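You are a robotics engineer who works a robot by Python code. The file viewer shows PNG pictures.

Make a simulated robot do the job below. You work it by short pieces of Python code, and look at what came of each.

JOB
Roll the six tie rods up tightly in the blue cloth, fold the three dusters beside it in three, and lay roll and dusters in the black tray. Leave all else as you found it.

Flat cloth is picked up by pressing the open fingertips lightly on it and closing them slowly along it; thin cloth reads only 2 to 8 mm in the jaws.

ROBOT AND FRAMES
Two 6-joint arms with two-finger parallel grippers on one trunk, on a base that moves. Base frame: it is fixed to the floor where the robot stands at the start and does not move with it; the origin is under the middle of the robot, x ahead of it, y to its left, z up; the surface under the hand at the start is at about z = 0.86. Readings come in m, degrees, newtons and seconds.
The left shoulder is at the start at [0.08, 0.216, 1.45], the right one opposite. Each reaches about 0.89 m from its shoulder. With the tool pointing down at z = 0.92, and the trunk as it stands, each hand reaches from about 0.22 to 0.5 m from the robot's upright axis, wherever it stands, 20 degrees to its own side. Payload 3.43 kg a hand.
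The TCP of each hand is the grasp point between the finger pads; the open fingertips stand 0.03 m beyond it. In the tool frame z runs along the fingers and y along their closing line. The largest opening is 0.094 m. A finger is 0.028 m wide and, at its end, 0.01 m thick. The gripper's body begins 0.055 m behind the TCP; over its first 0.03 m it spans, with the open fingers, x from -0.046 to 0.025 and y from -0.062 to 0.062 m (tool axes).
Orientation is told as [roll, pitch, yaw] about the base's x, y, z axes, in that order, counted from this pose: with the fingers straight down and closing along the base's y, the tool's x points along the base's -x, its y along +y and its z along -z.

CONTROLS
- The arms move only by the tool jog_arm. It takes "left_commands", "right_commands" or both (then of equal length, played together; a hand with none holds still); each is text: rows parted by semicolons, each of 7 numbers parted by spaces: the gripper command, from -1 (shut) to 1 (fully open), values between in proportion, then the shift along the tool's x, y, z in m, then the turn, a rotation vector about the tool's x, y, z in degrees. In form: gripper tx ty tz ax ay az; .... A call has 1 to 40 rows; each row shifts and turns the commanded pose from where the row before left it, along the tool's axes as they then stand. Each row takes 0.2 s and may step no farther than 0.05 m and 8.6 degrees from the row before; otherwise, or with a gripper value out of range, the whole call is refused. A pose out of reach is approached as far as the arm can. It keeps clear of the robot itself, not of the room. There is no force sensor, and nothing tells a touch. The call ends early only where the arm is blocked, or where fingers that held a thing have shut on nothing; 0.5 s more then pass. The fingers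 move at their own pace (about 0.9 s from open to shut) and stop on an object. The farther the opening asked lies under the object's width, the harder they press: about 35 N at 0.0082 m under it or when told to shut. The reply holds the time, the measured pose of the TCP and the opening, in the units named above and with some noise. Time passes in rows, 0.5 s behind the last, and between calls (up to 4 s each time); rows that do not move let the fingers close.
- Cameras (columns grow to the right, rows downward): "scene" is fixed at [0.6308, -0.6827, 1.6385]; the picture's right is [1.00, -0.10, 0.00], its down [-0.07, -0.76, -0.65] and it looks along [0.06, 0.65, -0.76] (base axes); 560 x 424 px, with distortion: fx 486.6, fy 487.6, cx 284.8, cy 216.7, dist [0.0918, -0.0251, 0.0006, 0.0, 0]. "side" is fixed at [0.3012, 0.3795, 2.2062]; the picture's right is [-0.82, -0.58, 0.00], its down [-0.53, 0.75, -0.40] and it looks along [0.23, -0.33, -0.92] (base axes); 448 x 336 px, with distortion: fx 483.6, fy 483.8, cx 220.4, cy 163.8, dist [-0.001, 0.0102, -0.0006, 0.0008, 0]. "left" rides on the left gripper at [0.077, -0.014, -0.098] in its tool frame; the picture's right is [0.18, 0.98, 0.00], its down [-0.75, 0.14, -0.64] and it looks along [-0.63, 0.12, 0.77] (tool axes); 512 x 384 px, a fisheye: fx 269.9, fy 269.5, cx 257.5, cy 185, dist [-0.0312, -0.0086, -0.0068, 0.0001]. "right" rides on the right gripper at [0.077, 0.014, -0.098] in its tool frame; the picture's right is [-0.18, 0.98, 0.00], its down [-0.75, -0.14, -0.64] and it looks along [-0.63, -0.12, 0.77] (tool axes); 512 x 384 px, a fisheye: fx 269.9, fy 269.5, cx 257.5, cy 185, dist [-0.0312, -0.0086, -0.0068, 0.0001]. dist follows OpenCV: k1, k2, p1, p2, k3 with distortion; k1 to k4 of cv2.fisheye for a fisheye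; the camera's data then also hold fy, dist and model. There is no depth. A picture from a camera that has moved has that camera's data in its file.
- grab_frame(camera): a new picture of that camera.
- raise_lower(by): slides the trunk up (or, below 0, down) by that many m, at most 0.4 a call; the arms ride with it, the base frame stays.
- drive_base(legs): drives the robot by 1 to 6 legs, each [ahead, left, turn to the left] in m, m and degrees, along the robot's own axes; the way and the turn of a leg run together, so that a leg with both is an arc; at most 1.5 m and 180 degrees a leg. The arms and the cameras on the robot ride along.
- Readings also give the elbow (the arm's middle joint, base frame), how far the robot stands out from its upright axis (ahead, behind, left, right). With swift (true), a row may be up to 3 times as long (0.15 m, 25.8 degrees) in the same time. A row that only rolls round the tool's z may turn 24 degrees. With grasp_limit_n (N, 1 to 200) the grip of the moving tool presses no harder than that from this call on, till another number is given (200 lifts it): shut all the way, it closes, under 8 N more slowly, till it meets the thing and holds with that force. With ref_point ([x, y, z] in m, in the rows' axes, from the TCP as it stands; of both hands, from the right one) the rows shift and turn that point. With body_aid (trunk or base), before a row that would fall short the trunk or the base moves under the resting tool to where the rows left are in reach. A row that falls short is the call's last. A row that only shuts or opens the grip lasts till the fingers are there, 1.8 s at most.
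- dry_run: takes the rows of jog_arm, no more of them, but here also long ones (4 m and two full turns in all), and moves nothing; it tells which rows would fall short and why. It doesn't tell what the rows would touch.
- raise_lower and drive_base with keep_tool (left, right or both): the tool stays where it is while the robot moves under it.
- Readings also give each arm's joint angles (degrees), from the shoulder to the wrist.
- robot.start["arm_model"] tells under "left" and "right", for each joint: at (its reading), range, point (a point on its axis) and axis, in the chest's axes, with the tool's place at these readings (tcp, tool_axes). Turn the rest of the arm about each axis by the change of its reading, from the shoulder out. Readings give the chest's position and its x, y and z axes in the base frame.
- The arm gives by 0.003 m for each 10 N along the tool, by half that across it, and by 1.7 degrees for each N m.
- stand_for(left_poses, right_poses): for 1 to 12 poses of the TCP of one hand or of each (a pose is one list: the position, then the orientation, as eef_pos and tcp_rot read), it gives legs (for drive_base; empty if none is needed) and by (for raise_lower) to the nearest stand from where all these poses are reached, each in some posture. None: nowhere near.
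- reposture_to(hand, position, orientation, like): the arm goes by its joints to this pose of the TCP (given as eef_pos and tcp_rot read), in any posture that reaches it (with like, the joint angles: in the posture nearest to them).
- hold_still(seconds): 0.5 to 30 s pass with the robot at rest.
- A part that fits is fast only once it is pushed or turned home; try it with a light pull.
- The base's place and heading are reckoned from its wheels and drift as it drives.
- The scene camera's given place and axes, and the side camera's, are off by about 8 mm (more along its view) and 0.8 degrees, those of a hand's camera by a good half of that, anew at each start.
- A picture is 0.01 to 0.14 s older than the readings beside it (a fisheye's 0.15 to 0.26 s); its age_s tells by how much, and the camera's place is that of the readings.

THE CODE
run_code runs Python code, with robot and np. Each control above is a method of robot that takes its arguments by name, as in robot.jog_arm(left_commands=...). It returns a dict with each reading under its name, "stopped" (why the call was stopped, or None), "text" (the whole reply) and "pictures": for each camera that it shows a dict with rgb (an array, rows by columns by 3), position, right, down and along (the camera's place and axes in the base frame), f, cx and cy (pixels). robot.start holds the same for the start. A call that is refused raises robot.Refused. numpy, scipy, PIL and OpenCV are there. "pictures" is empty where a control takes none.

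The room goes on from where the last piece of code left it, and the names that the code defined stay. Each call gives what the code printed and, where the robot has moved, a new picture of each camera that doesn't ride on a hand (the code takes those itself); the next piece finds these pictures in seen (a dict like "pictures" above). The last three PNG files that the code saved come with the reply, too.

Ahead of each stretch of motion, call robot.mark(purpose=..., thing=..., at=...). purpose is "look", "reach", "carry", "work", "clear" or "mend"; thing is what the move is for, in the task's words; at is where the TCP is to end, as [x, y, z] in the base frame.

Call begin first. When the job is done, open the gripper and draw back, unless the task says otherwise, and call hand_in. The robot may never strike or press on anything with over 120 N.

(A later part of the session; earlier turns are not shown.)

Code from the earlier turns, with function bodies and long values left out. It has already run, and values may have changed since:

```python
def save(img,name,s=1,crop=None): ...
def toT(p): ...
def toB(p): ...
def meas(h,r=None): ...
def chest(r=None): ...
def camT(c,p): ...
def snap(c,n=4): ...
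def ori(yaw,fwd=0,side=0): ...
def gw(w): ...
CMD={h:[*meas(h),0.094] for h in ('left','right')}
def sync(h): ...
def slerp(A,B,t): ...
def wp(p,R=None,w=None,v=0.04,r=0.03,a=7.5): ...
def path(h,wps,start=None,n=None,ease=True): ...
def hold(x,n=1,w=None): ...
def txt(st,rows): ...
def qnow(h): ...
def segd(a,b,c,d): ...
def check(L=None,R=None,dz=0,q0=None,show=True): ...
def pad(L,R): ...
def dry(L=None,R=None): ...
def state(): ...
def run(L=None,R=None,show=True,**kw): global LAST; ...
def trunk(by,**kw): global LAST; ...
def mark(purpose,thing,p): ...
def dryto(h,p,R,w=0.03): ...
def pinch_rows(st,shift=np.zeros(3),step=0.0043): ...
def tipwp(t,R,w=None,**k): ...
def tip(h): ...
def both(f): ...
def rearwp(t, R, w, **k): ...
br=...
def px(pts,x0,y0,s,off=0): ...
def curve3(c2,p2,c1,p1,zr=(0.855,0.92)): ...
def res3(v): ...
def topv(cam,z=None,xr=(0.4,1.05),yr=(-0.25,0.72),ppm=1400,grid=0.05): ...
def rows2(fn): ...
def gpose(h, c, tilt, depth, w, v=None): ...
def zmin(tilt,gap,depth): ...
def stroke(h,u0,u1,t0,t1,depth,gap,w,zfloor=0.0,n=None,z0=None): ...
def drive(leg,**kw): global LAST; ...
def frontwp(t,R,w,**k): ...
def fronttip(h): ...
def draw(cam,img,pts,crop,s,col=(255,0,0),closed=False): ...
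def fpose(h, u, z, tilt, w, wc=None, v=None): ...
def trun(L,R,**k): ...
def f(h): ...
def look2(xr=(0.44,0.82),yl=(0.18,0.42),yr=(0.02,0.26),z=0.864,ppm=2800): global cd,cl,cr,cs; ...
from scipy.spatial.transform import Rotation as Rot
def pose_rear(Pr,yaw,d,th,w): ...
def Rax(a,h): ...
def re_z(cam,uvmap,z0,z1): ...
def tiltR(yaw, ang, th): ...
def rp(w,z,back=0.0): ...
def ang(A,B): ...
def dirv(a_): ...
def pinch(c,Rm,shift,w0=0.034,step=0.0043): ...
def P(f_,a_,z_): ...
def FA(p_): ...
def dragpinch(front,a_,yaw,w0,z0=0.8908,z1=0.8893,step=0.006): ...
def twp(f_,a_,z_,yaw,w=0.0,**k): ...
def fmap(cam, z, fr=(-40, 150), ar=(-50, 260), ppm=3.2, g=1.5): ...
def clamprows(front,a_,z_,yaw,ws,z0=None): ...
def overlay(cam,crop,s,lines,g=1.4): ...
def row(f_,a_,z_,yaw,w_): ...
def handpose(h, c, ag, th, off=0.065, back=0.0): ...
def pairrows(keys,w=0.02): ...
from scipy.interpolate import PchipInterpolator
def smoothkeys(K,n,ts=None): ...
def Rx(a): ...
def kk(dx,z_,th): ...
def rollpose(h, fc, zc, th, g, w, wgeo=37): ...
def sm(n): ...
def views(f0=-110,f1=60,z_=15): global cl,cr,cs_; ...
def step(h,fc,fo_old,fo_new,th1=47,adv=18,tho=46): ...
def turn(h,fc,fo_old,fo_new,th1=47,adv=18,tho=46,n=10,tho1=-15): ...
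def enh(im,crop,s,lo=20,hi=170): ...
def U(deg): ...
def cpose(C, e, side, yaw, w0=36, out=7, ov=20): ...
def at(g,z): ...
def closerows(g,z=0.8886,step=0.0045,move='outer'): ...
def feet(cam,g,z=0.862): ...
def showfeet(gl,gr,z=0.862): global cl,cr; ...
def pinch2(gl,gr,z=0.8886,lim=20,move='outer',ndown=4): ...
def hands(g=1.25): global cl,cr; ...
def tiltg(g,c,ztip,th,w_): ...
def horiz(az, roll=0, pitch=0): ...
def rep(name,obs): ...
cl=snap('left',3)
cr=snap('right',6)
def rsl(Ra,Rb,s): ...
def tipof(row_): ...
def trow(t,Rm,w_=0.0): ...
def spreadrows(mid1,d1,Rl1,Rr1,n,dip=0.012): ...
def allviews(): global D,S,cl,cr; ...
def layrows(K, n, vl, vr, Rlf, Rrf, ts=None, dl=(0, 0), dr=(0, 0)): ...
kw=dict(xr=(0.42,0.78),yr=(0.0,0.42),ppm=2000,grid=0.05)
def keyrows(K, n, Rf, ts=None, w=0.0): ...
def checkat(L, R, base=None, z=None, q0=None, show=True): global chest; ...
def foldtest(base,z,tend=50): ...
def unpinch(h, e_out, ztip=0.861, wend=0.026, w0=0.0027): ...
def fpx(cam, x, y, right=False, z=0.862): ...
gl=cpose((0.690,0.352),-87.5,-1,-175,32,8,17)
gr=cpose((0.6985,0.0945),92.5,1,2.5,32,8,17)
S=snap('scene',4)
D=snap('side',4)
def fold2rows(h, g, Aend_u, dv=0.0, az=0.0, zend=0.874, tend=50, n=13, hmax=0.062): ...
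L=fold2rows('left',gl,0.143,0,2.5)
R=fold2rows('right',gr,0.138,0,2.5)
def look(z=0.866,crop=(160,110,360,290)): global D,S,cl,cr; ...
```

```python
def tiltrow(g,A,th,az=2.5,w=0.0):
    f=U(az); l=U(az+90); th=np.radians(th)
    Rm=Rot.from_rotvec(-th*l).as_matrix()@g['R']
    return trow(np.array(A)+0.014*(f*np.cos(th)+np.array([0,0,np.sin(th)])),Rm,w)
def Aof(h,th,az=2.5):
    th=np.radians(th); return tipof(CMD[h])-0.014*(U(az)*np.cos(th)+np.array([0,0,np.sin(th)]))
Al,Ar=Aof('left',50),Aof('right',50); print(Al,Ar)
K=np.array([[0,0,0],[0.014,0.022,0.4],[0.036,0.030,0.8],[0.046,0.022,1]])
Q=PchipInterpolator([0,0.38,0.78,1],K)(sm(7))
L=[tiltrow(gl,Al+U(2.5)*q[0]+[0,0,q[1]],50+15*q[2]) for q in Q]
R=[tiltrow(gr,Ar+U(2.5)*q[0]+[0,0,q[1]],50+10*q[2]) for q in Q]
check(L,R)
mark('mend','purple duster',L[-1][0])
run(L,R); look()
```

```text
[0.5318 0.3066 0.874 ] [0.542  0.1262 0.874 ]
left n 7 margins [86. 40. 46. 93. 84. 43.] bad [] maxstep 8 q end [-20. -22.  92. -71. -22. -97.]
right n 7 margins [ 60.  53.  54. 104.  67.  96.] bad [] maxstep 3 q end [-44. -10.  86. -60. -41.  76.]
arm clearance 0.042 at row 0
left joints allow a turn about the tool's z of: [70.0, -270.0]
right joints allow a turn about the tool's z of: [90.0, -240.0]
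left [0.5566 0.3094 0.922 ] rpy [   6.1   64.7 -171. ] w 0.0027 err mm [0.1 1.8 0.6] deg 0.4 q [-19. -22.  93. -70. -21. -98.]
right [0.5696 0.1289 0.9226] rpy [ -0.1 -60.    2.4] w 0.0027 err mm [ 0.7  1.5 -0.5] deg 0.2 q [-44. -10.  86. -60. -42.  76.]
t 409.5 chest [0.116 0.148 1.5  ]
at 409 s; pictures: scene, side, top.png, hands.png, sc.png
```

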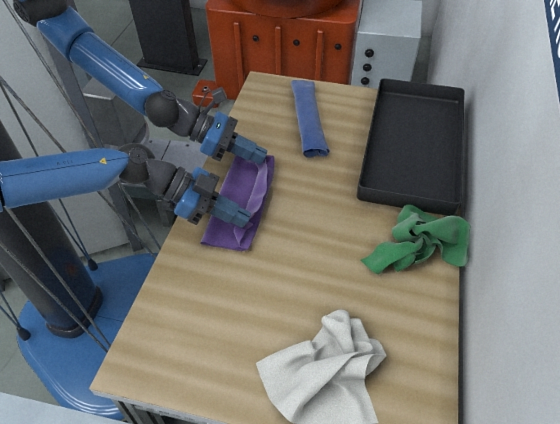

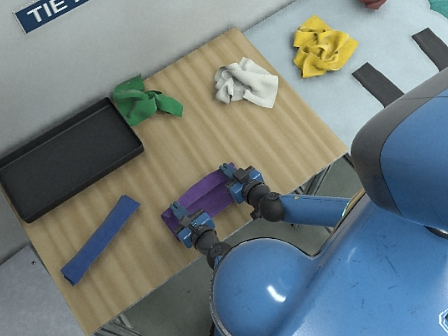

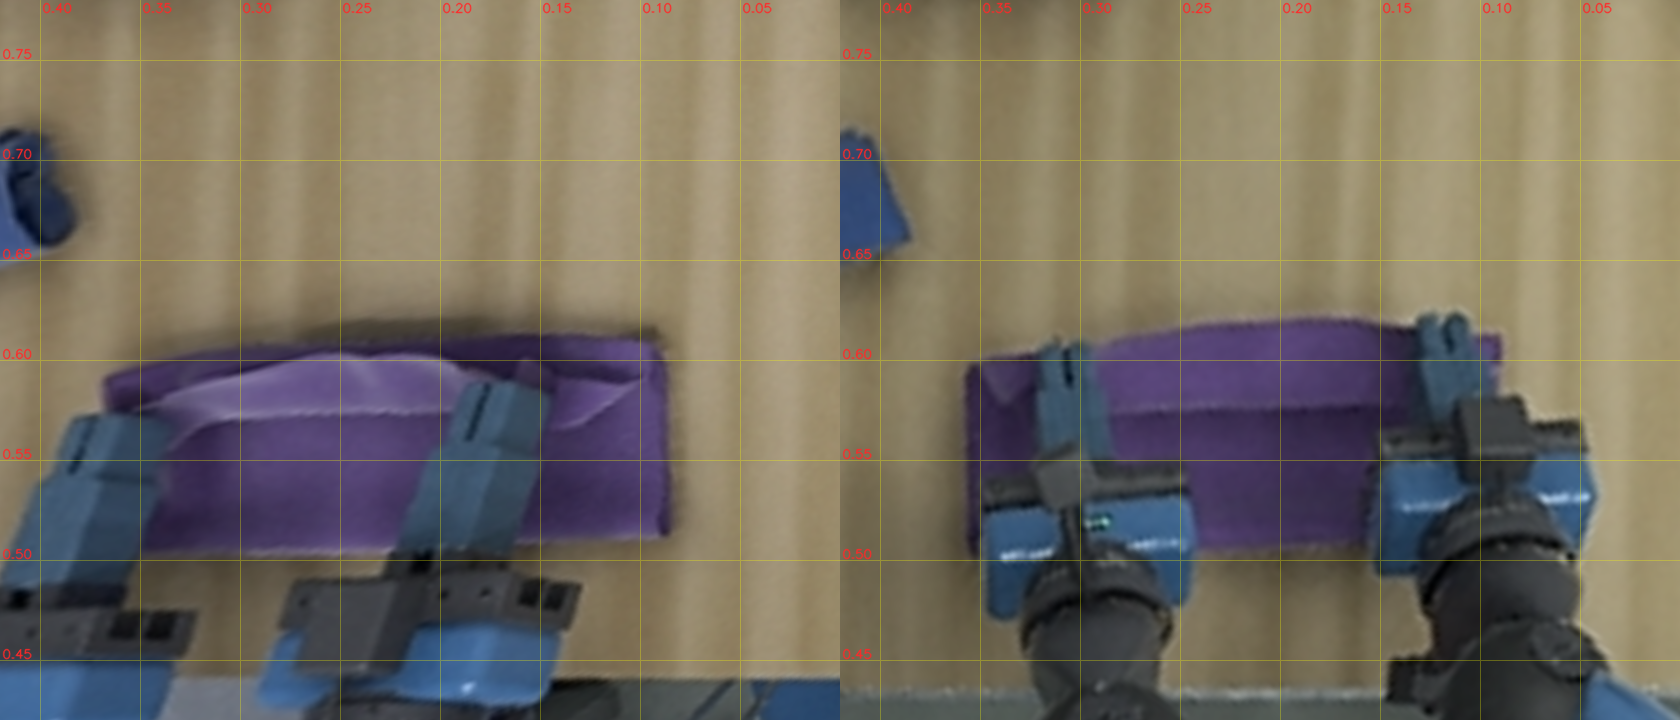

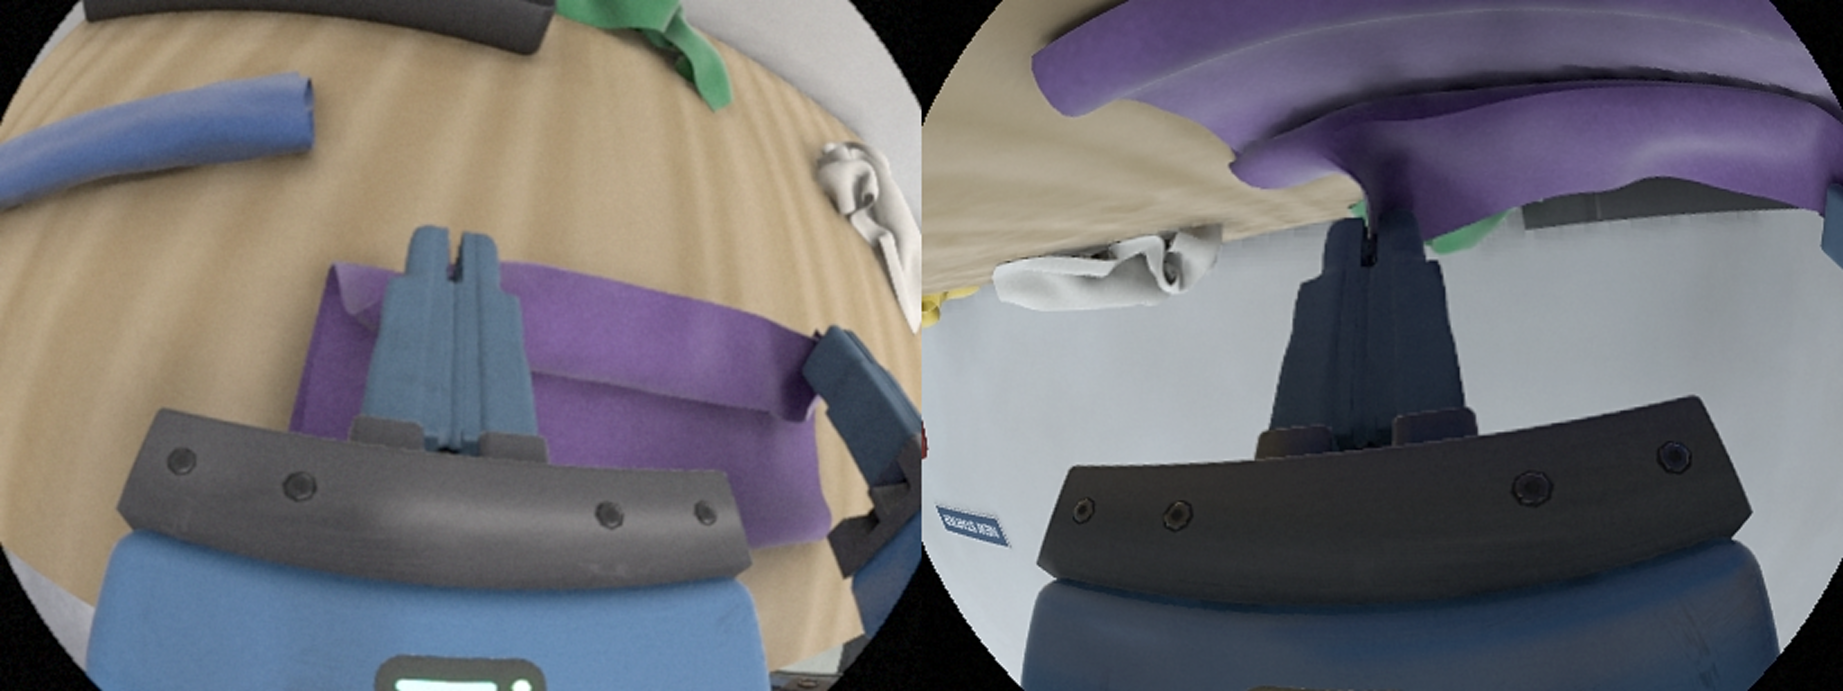

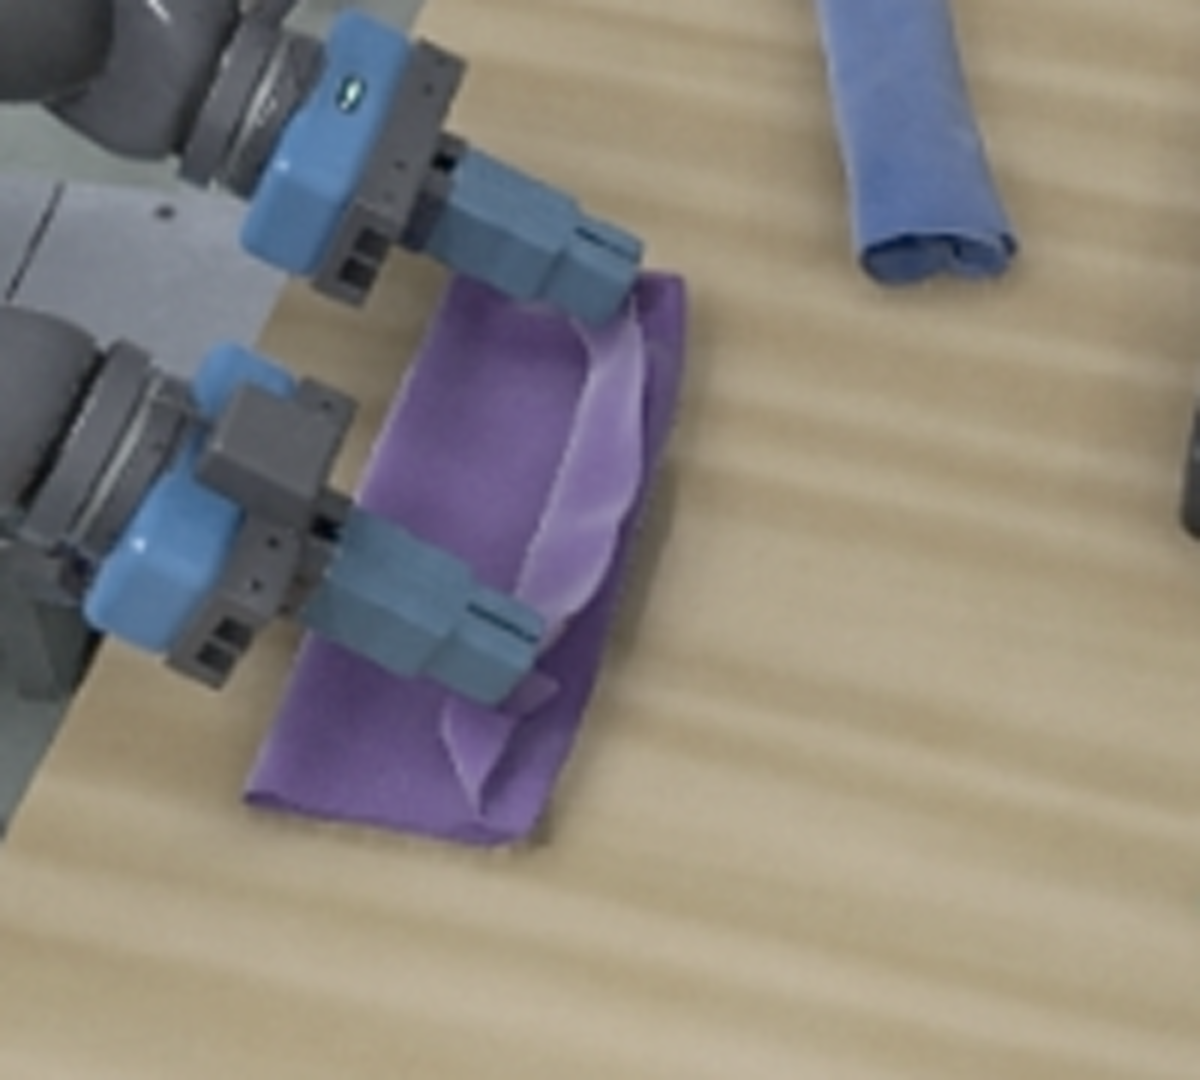

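```python
Al,Ar=Aof('left',65),Aof('right',60)
A0l=np.array([0.6887,0.3134,0.8595])-0.013*U(2.5); A0r=np.array([0.6938,0.1328,0.8595])-0.014*U(2.5)
def back(g,A,A0,th0,n=12):
    d=A-A0
    K=np.array([[1,A[2],th0],[0.8,0.918,th0*0.8],[0.48,0.913,th0*0.52],[0.17,0.886,th0*0.22],[0,A0[2],0]])
    Q=PchipInterpolator([0,0.22,0.48,0.76,1],K)(sm(n))
    return [tiltrow(g,[A0[0]+d[0]*q[0],A0[1]+d[1]*q[0],q[1]],q[2]) for q in Q]
L=back(gl,Al,A0l,65);R=back(gr,Ar,A0r,60)
print(max(ang(a[1],b[1]) for a,b in zip(L,L[1:])))
def unp(row0,e_out,wend=0.030,w0=0.0027):
    t0=tipof(row0); Rm=row0[1]; rows=[]
    ws=[0.013,0.020,0.026,wend,wend,wend]; lag=[w0,w0+0.004,0.013,0.020,0.026,wend]
    for w_,l_ in zip(ws,lag): rows.append(trow(t0+U(e_out)*(l_-w0)/2,Rm,w_))
    return rows
L+=unp(L[-1],92.5);R+=unp(R[-1],-87.5)
check(L,R)
mark('mend','purple duster',L[-1][0])
run(L,R); look(0.862)
```

```text
7.090943740176949
left n 18 margins [ 89.  44.  44. 110.  35.   1.] bad [] maxstep 17 q end [  -4.   25.   55.   -0.  -80. -171.]
right n 18 margins [ 64.  56.  30. 112.  40. 105.] bad [] maxstep 12 q end [-21.  37.  35.   0. -71.  18.]
arm clearance 0.041 at row 11
left joints allow a turn about the tool's z of: [0.0, -340.0]
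right joints allow a turn about the tool's z of: [150.0, -190.0]
left [0.6886 0.3284 0.8917] rpy [   0.3    0.  -175.1] w 0.03 err mm [-0.5  1.3  2.2] deg 0.3 q [  -3.   25.   56.    0.  -80. -171.]
right [0.6958 0.1207 0.8914] rpy [ 0.  -0.1  2.5] w 0.03 err mm [1.5 1.6 1.9] deg 0.1 q [-21.  37.  34.   0. -71.  18.]
t 418.2 chest [0.115 0.148 1.5  ]
at 418 s; pictures: scene, side, top.png, hands.png, sc.png
```

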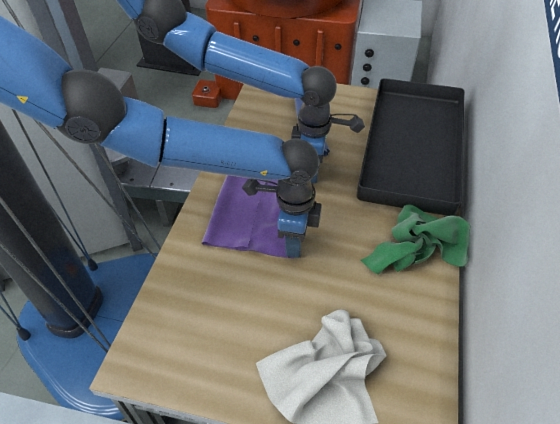

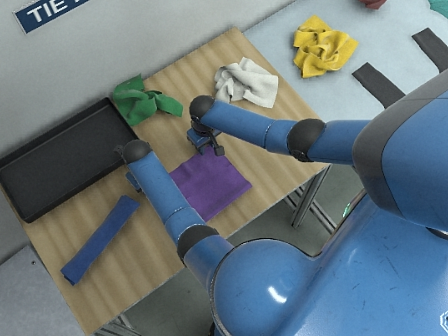

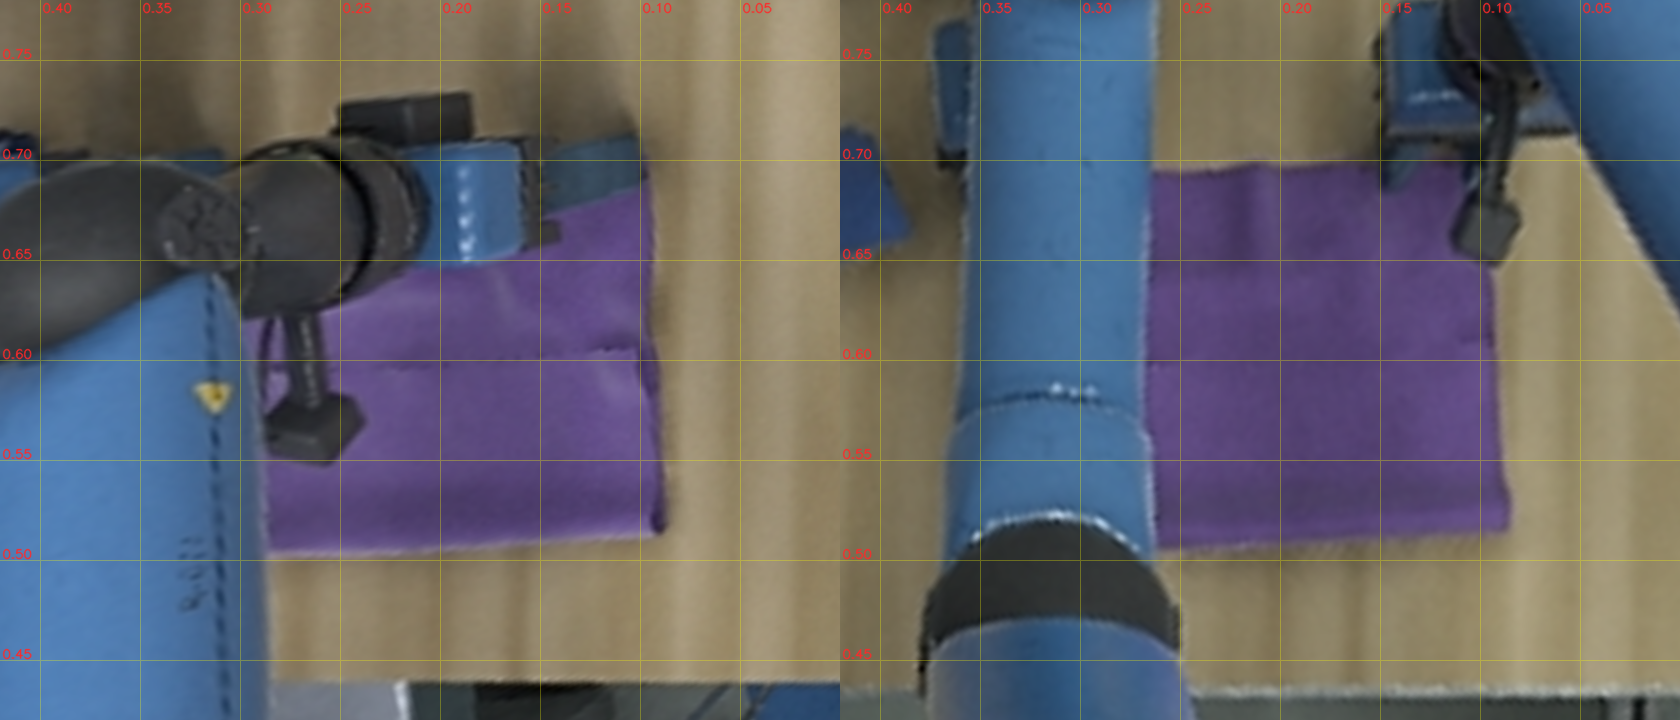

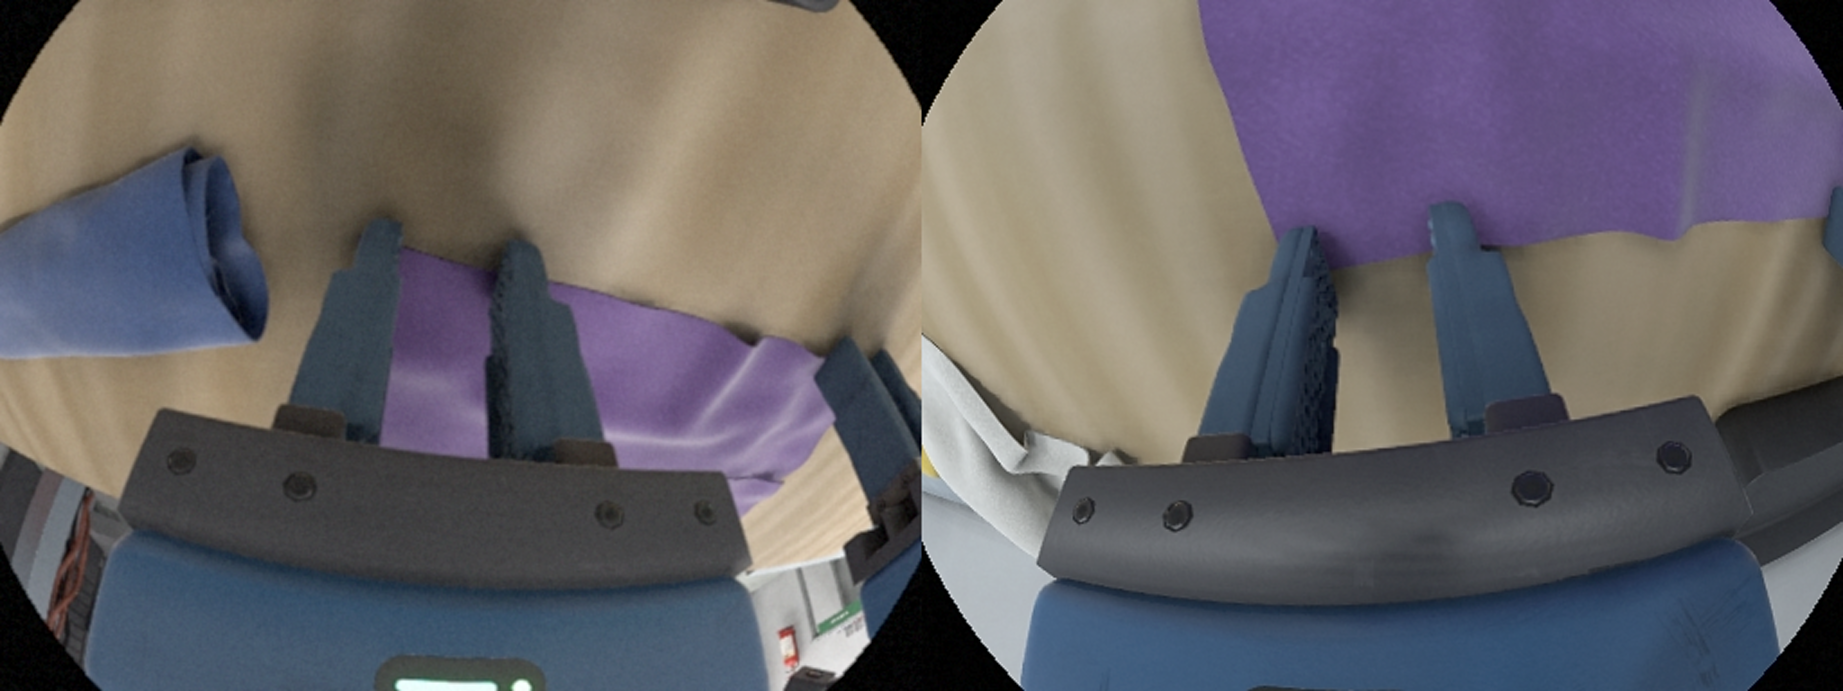

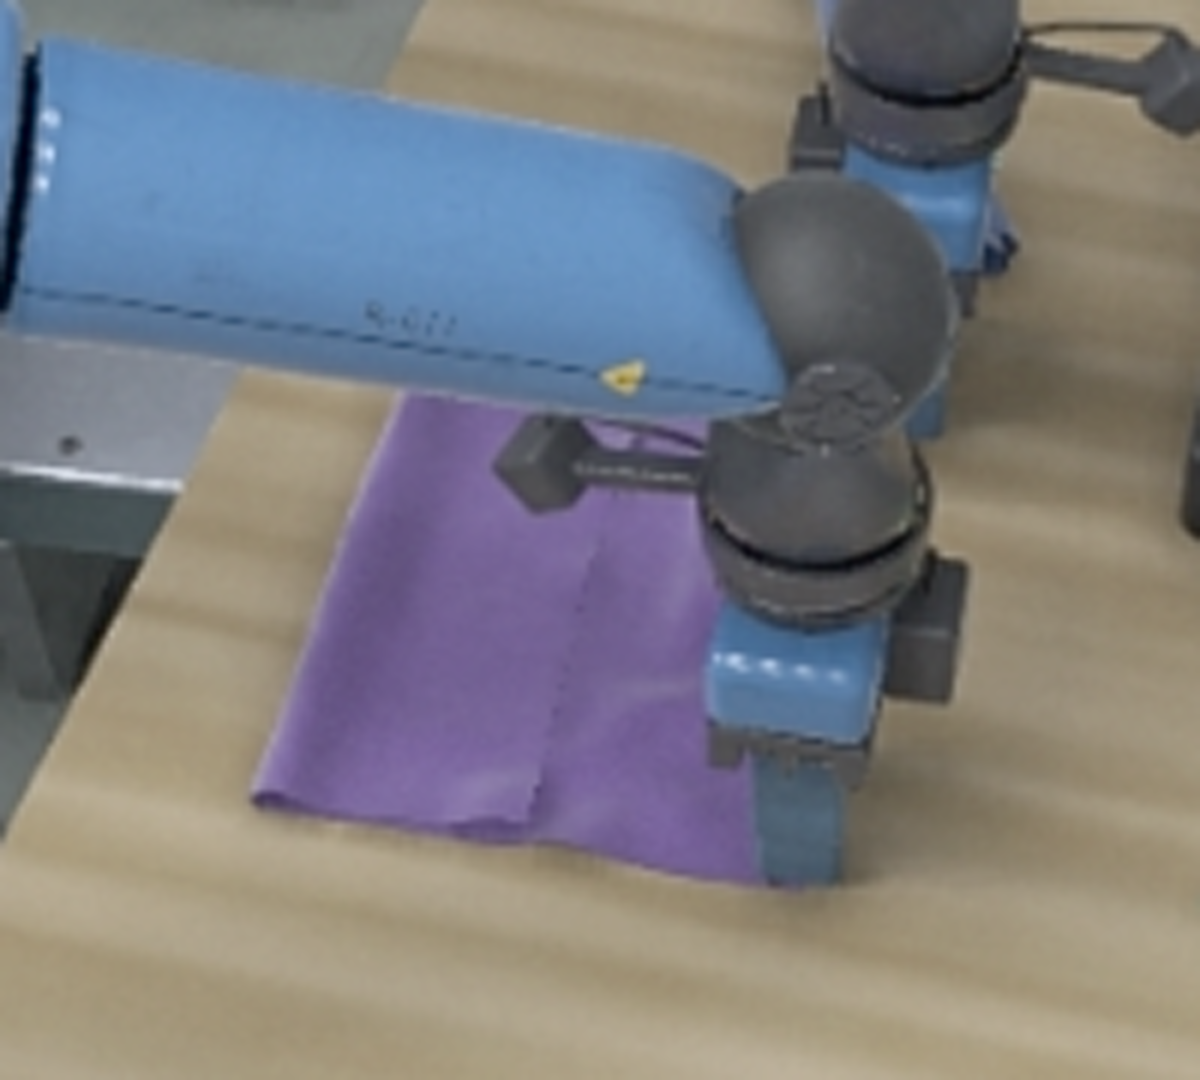

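```python
gl=cpose((0.690,0.352),182.5,1,-87.5,24,4,30); gr=cpose((0.698,0.096),182.5,-1,92.5,24,4,30)
print(gl['c'],gr['c'])
L=path('left',[wp(CMD['left'][0]+[0,0,0.016],ori(-168),0.030,v=0.012,a=8.2,r=0.008),wp(at(gl,0.918),gl['R'],gl['w0'],a=8.2)])
R=path('right',[wp(CMD['right'][0]+[0,0,0.016],ori(9),0.030,v=0.012,a=8.2,r=0.008),wp(at(gr,0.918),gr['R'],gr['w0'],a=8.2)])
check(L,R)
mark('reach','purple duster',at(gl,0.8886))
run(L,R); showfeet(gl,gr)
```

```text
[0.6747 0.3353 0.    ] [0.6813 0.1113 0.    ]
left n 13 margins [103.  87.  54. 164.  28.   4.] bad [] maxstep 8 q end [ -3.  21.  67.   0. -87. -84.]
right n 13 margins [ 86.  88.  35. 164.  33. 100.] bad [] maxstep 8 q end [-21.  30.  52.   0. -82. -72.]
arm clearance 0.066 at row 1
left joints allow a turn about the tool's z of: [80.0, -250.0]
right joints allow a turn about the tool's z of: [240.0, -100.0]
left [0.6743 0.3367 0.9182] rpy [  0.    0.  -87.5] w 0.0239 err mm [-0.4  1.4  0.2] deg 0.0 q [ -3.  20.  67.   0. -88. -84.]
right [0.6823 0.1127 0.9177] rpy [ 0.2  0.2 92.8] w 0.0243 err mm [ 1.   1.4 -0.3] deg 0.4 q [-21.  30.  52.  -0. -82. -72.]
t 421.3 chest [0.116 0.148 1.5  ]
at 421 s; pictures: scene, side, hands.png
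```

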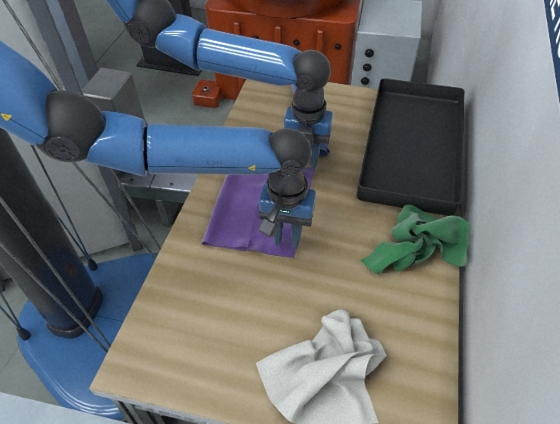

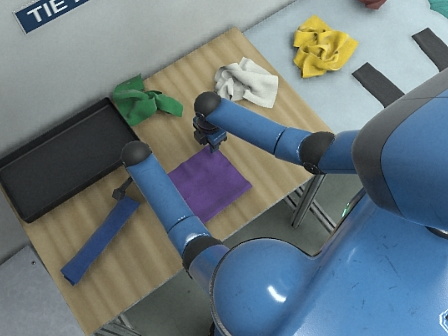

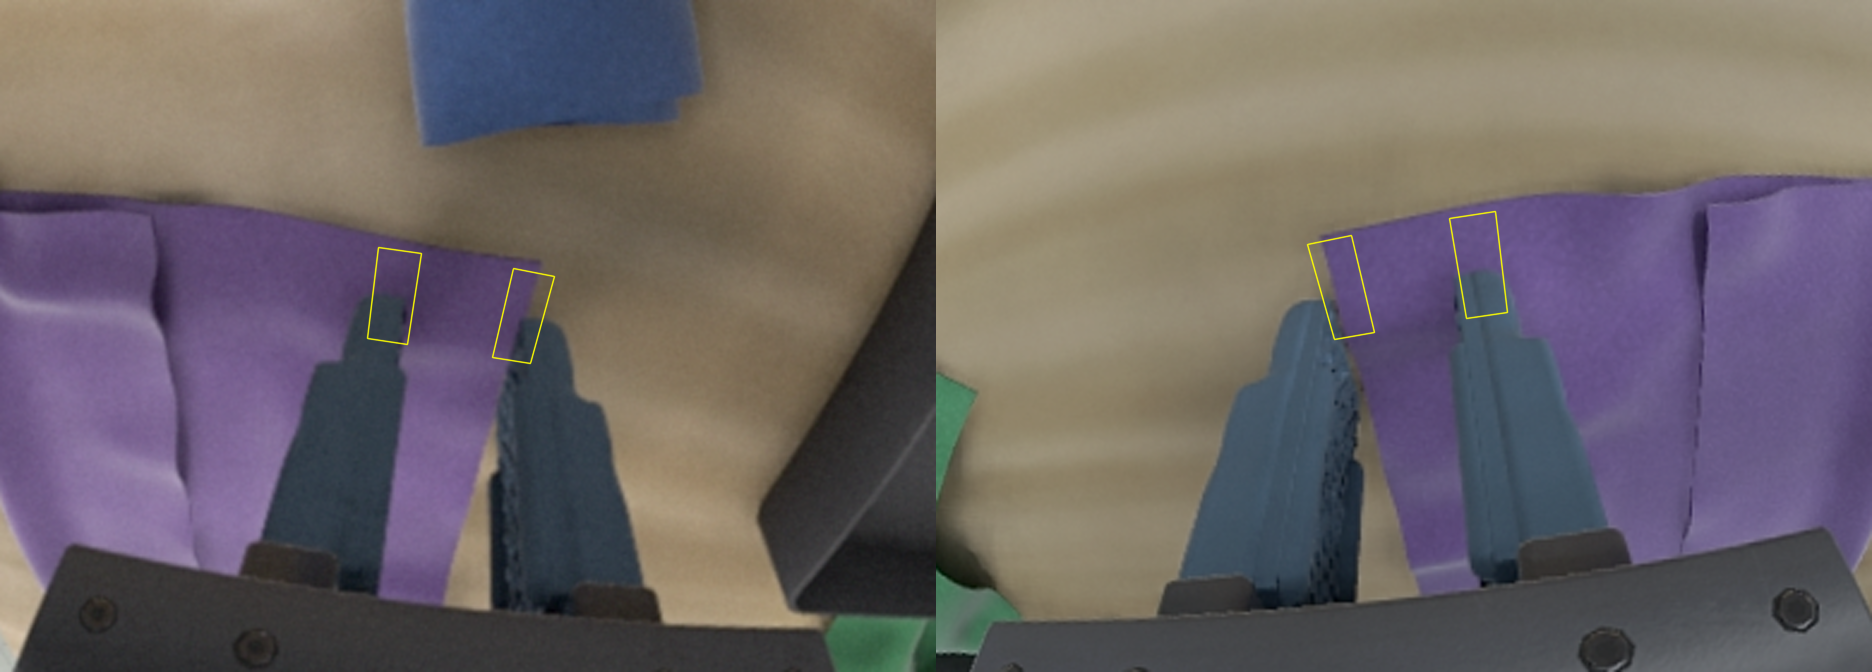

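```python
gl['c']=gl['c']+[0.0005,-0.001,0]; gr['c']=gr['c']+[0.0005,-0.001,0]
pinch2(gl,gr,0.8886,20,'outer',3)
look(0.862)
```

```text
left joints allow a turn about the tool's z of: [80.0, -250.0]
right joints allow a turn about the tool's z of: [240.0, -100.0]
left [0.6651 0.335  0.8917] rpy [  0.1  -0.1 -87.5] w 0.0004 err mm [0.4 1.1 3.1] deg 0.1 q [ -3.  20.  63.   0. -83. -84.]
right [0.6742 0.1113 0.8914] rpy [-0.2  0.1 92.5] w 0.0 err mm [2.9 1.5 2.8] deg 0.2 q [-21.  30.  47.  -0. -77. -72.]
t 424.4 chest [0.115 0.148 1.5  ]
at 424 s; pictures: scene, side, top.png, hands.png, sc.png
```

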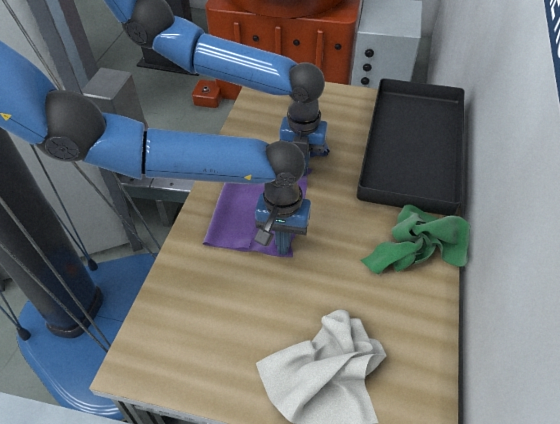

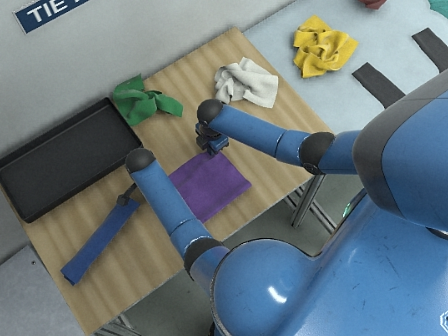

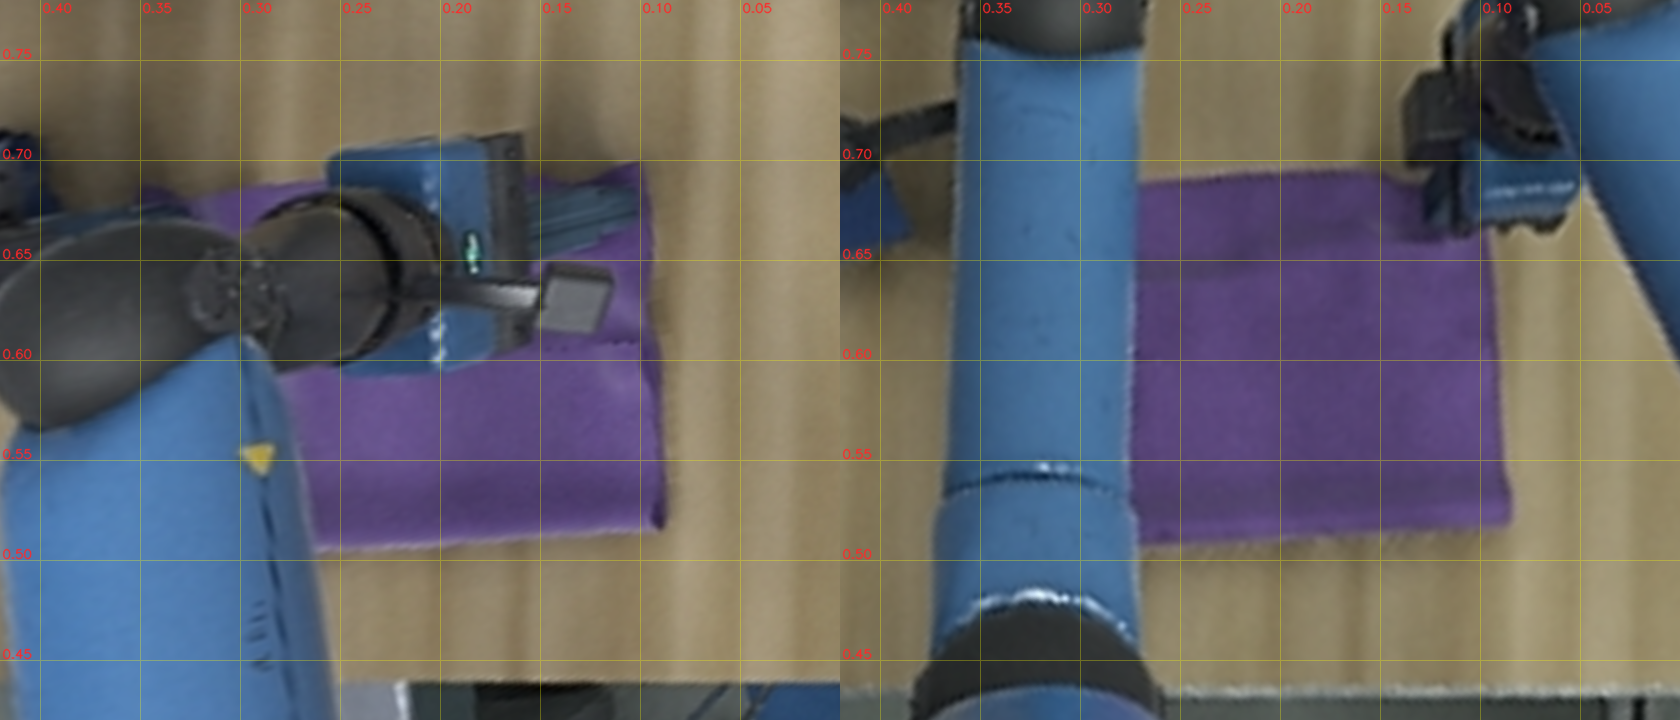

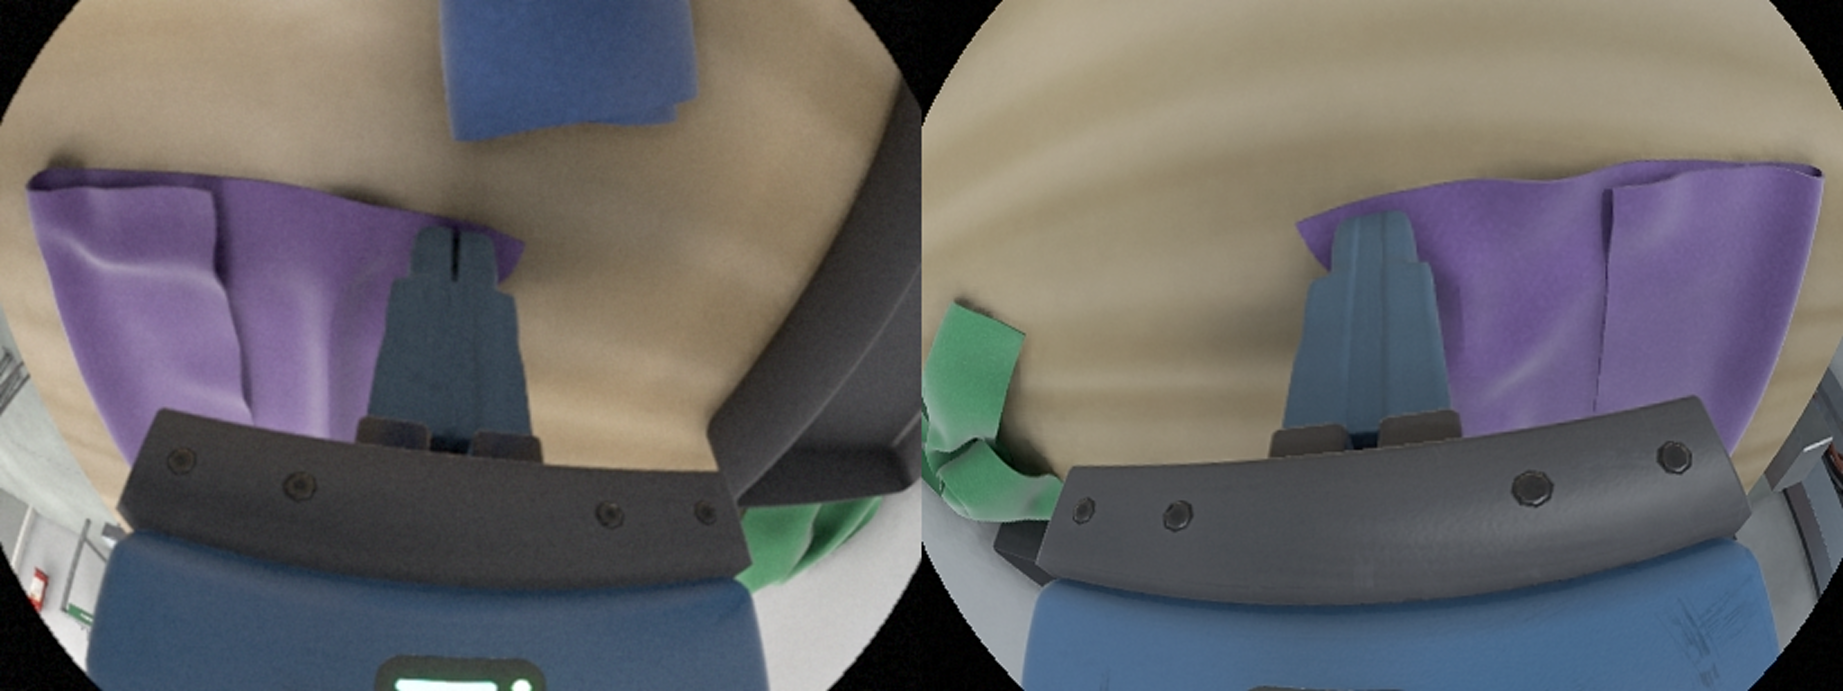

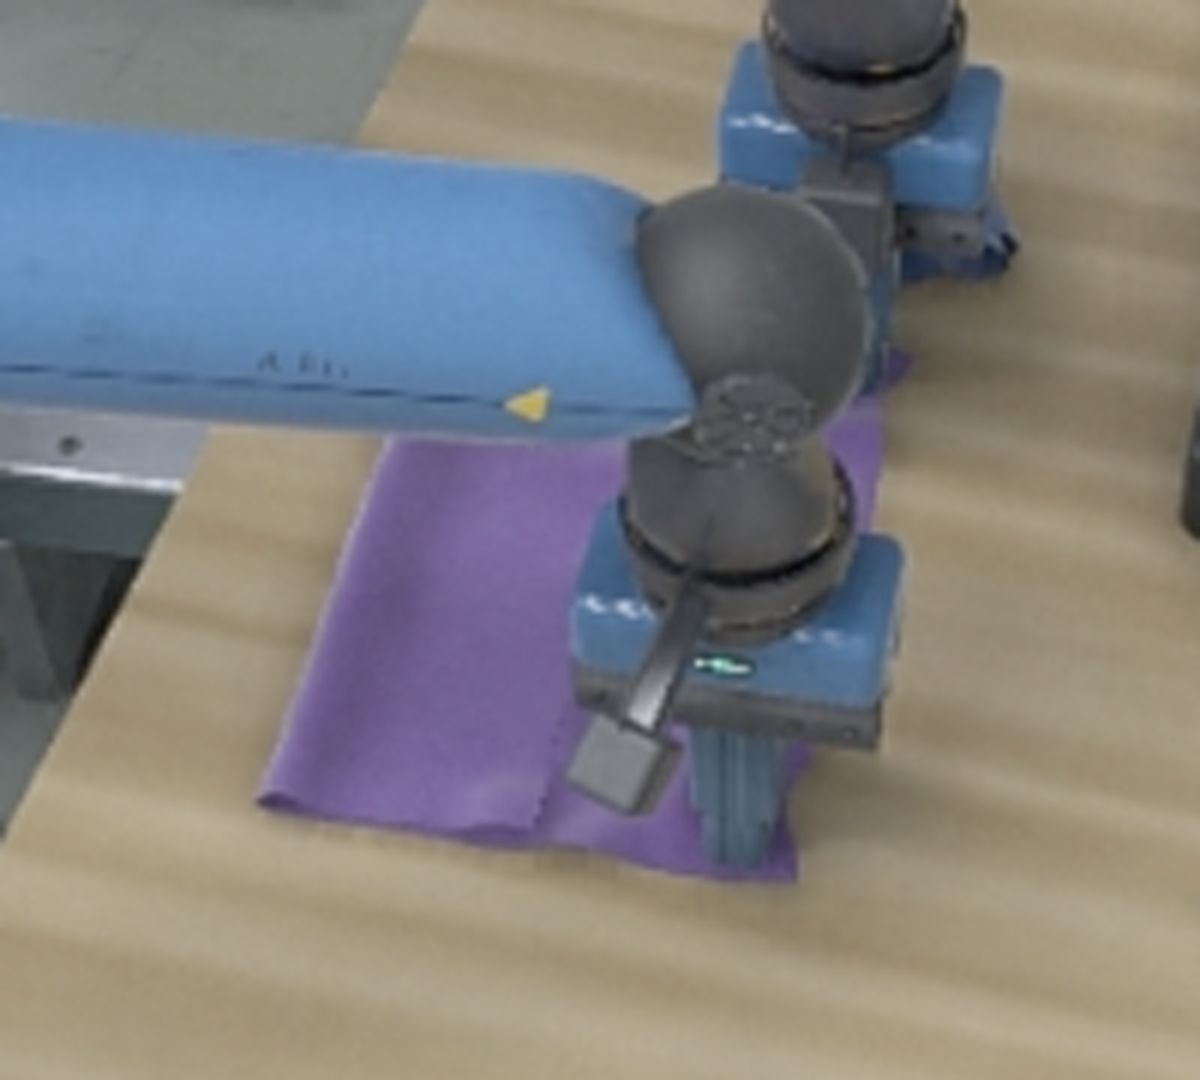

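```python
cl=snap('left',4); cr=snap('right',4)
save(enh(cl['rgb'],(0,70,320,260),5.5,20,200) if False else br(cl['rgb'],1.4),'l.png',5.5,(0,70,320,260))
save(br(cr['rgb'],1.6),'r.png',5.5,(192,70,512,260))
k2=dict(xr=(0.49,0.71),yr=(0.24,0.38),ppm=5000,grid=0.02); k3=dict(xr=(0.49,0.71),yr=(0.07,0.21),ppm=5000,grid=0.02)
save(np.hstack([topv(cl,z=0.862,**k2),topv(cr,z=0.862,**k3)]),'top.png')
```

```text
at 424 s; pictures: l.png, r.png, top.png
```

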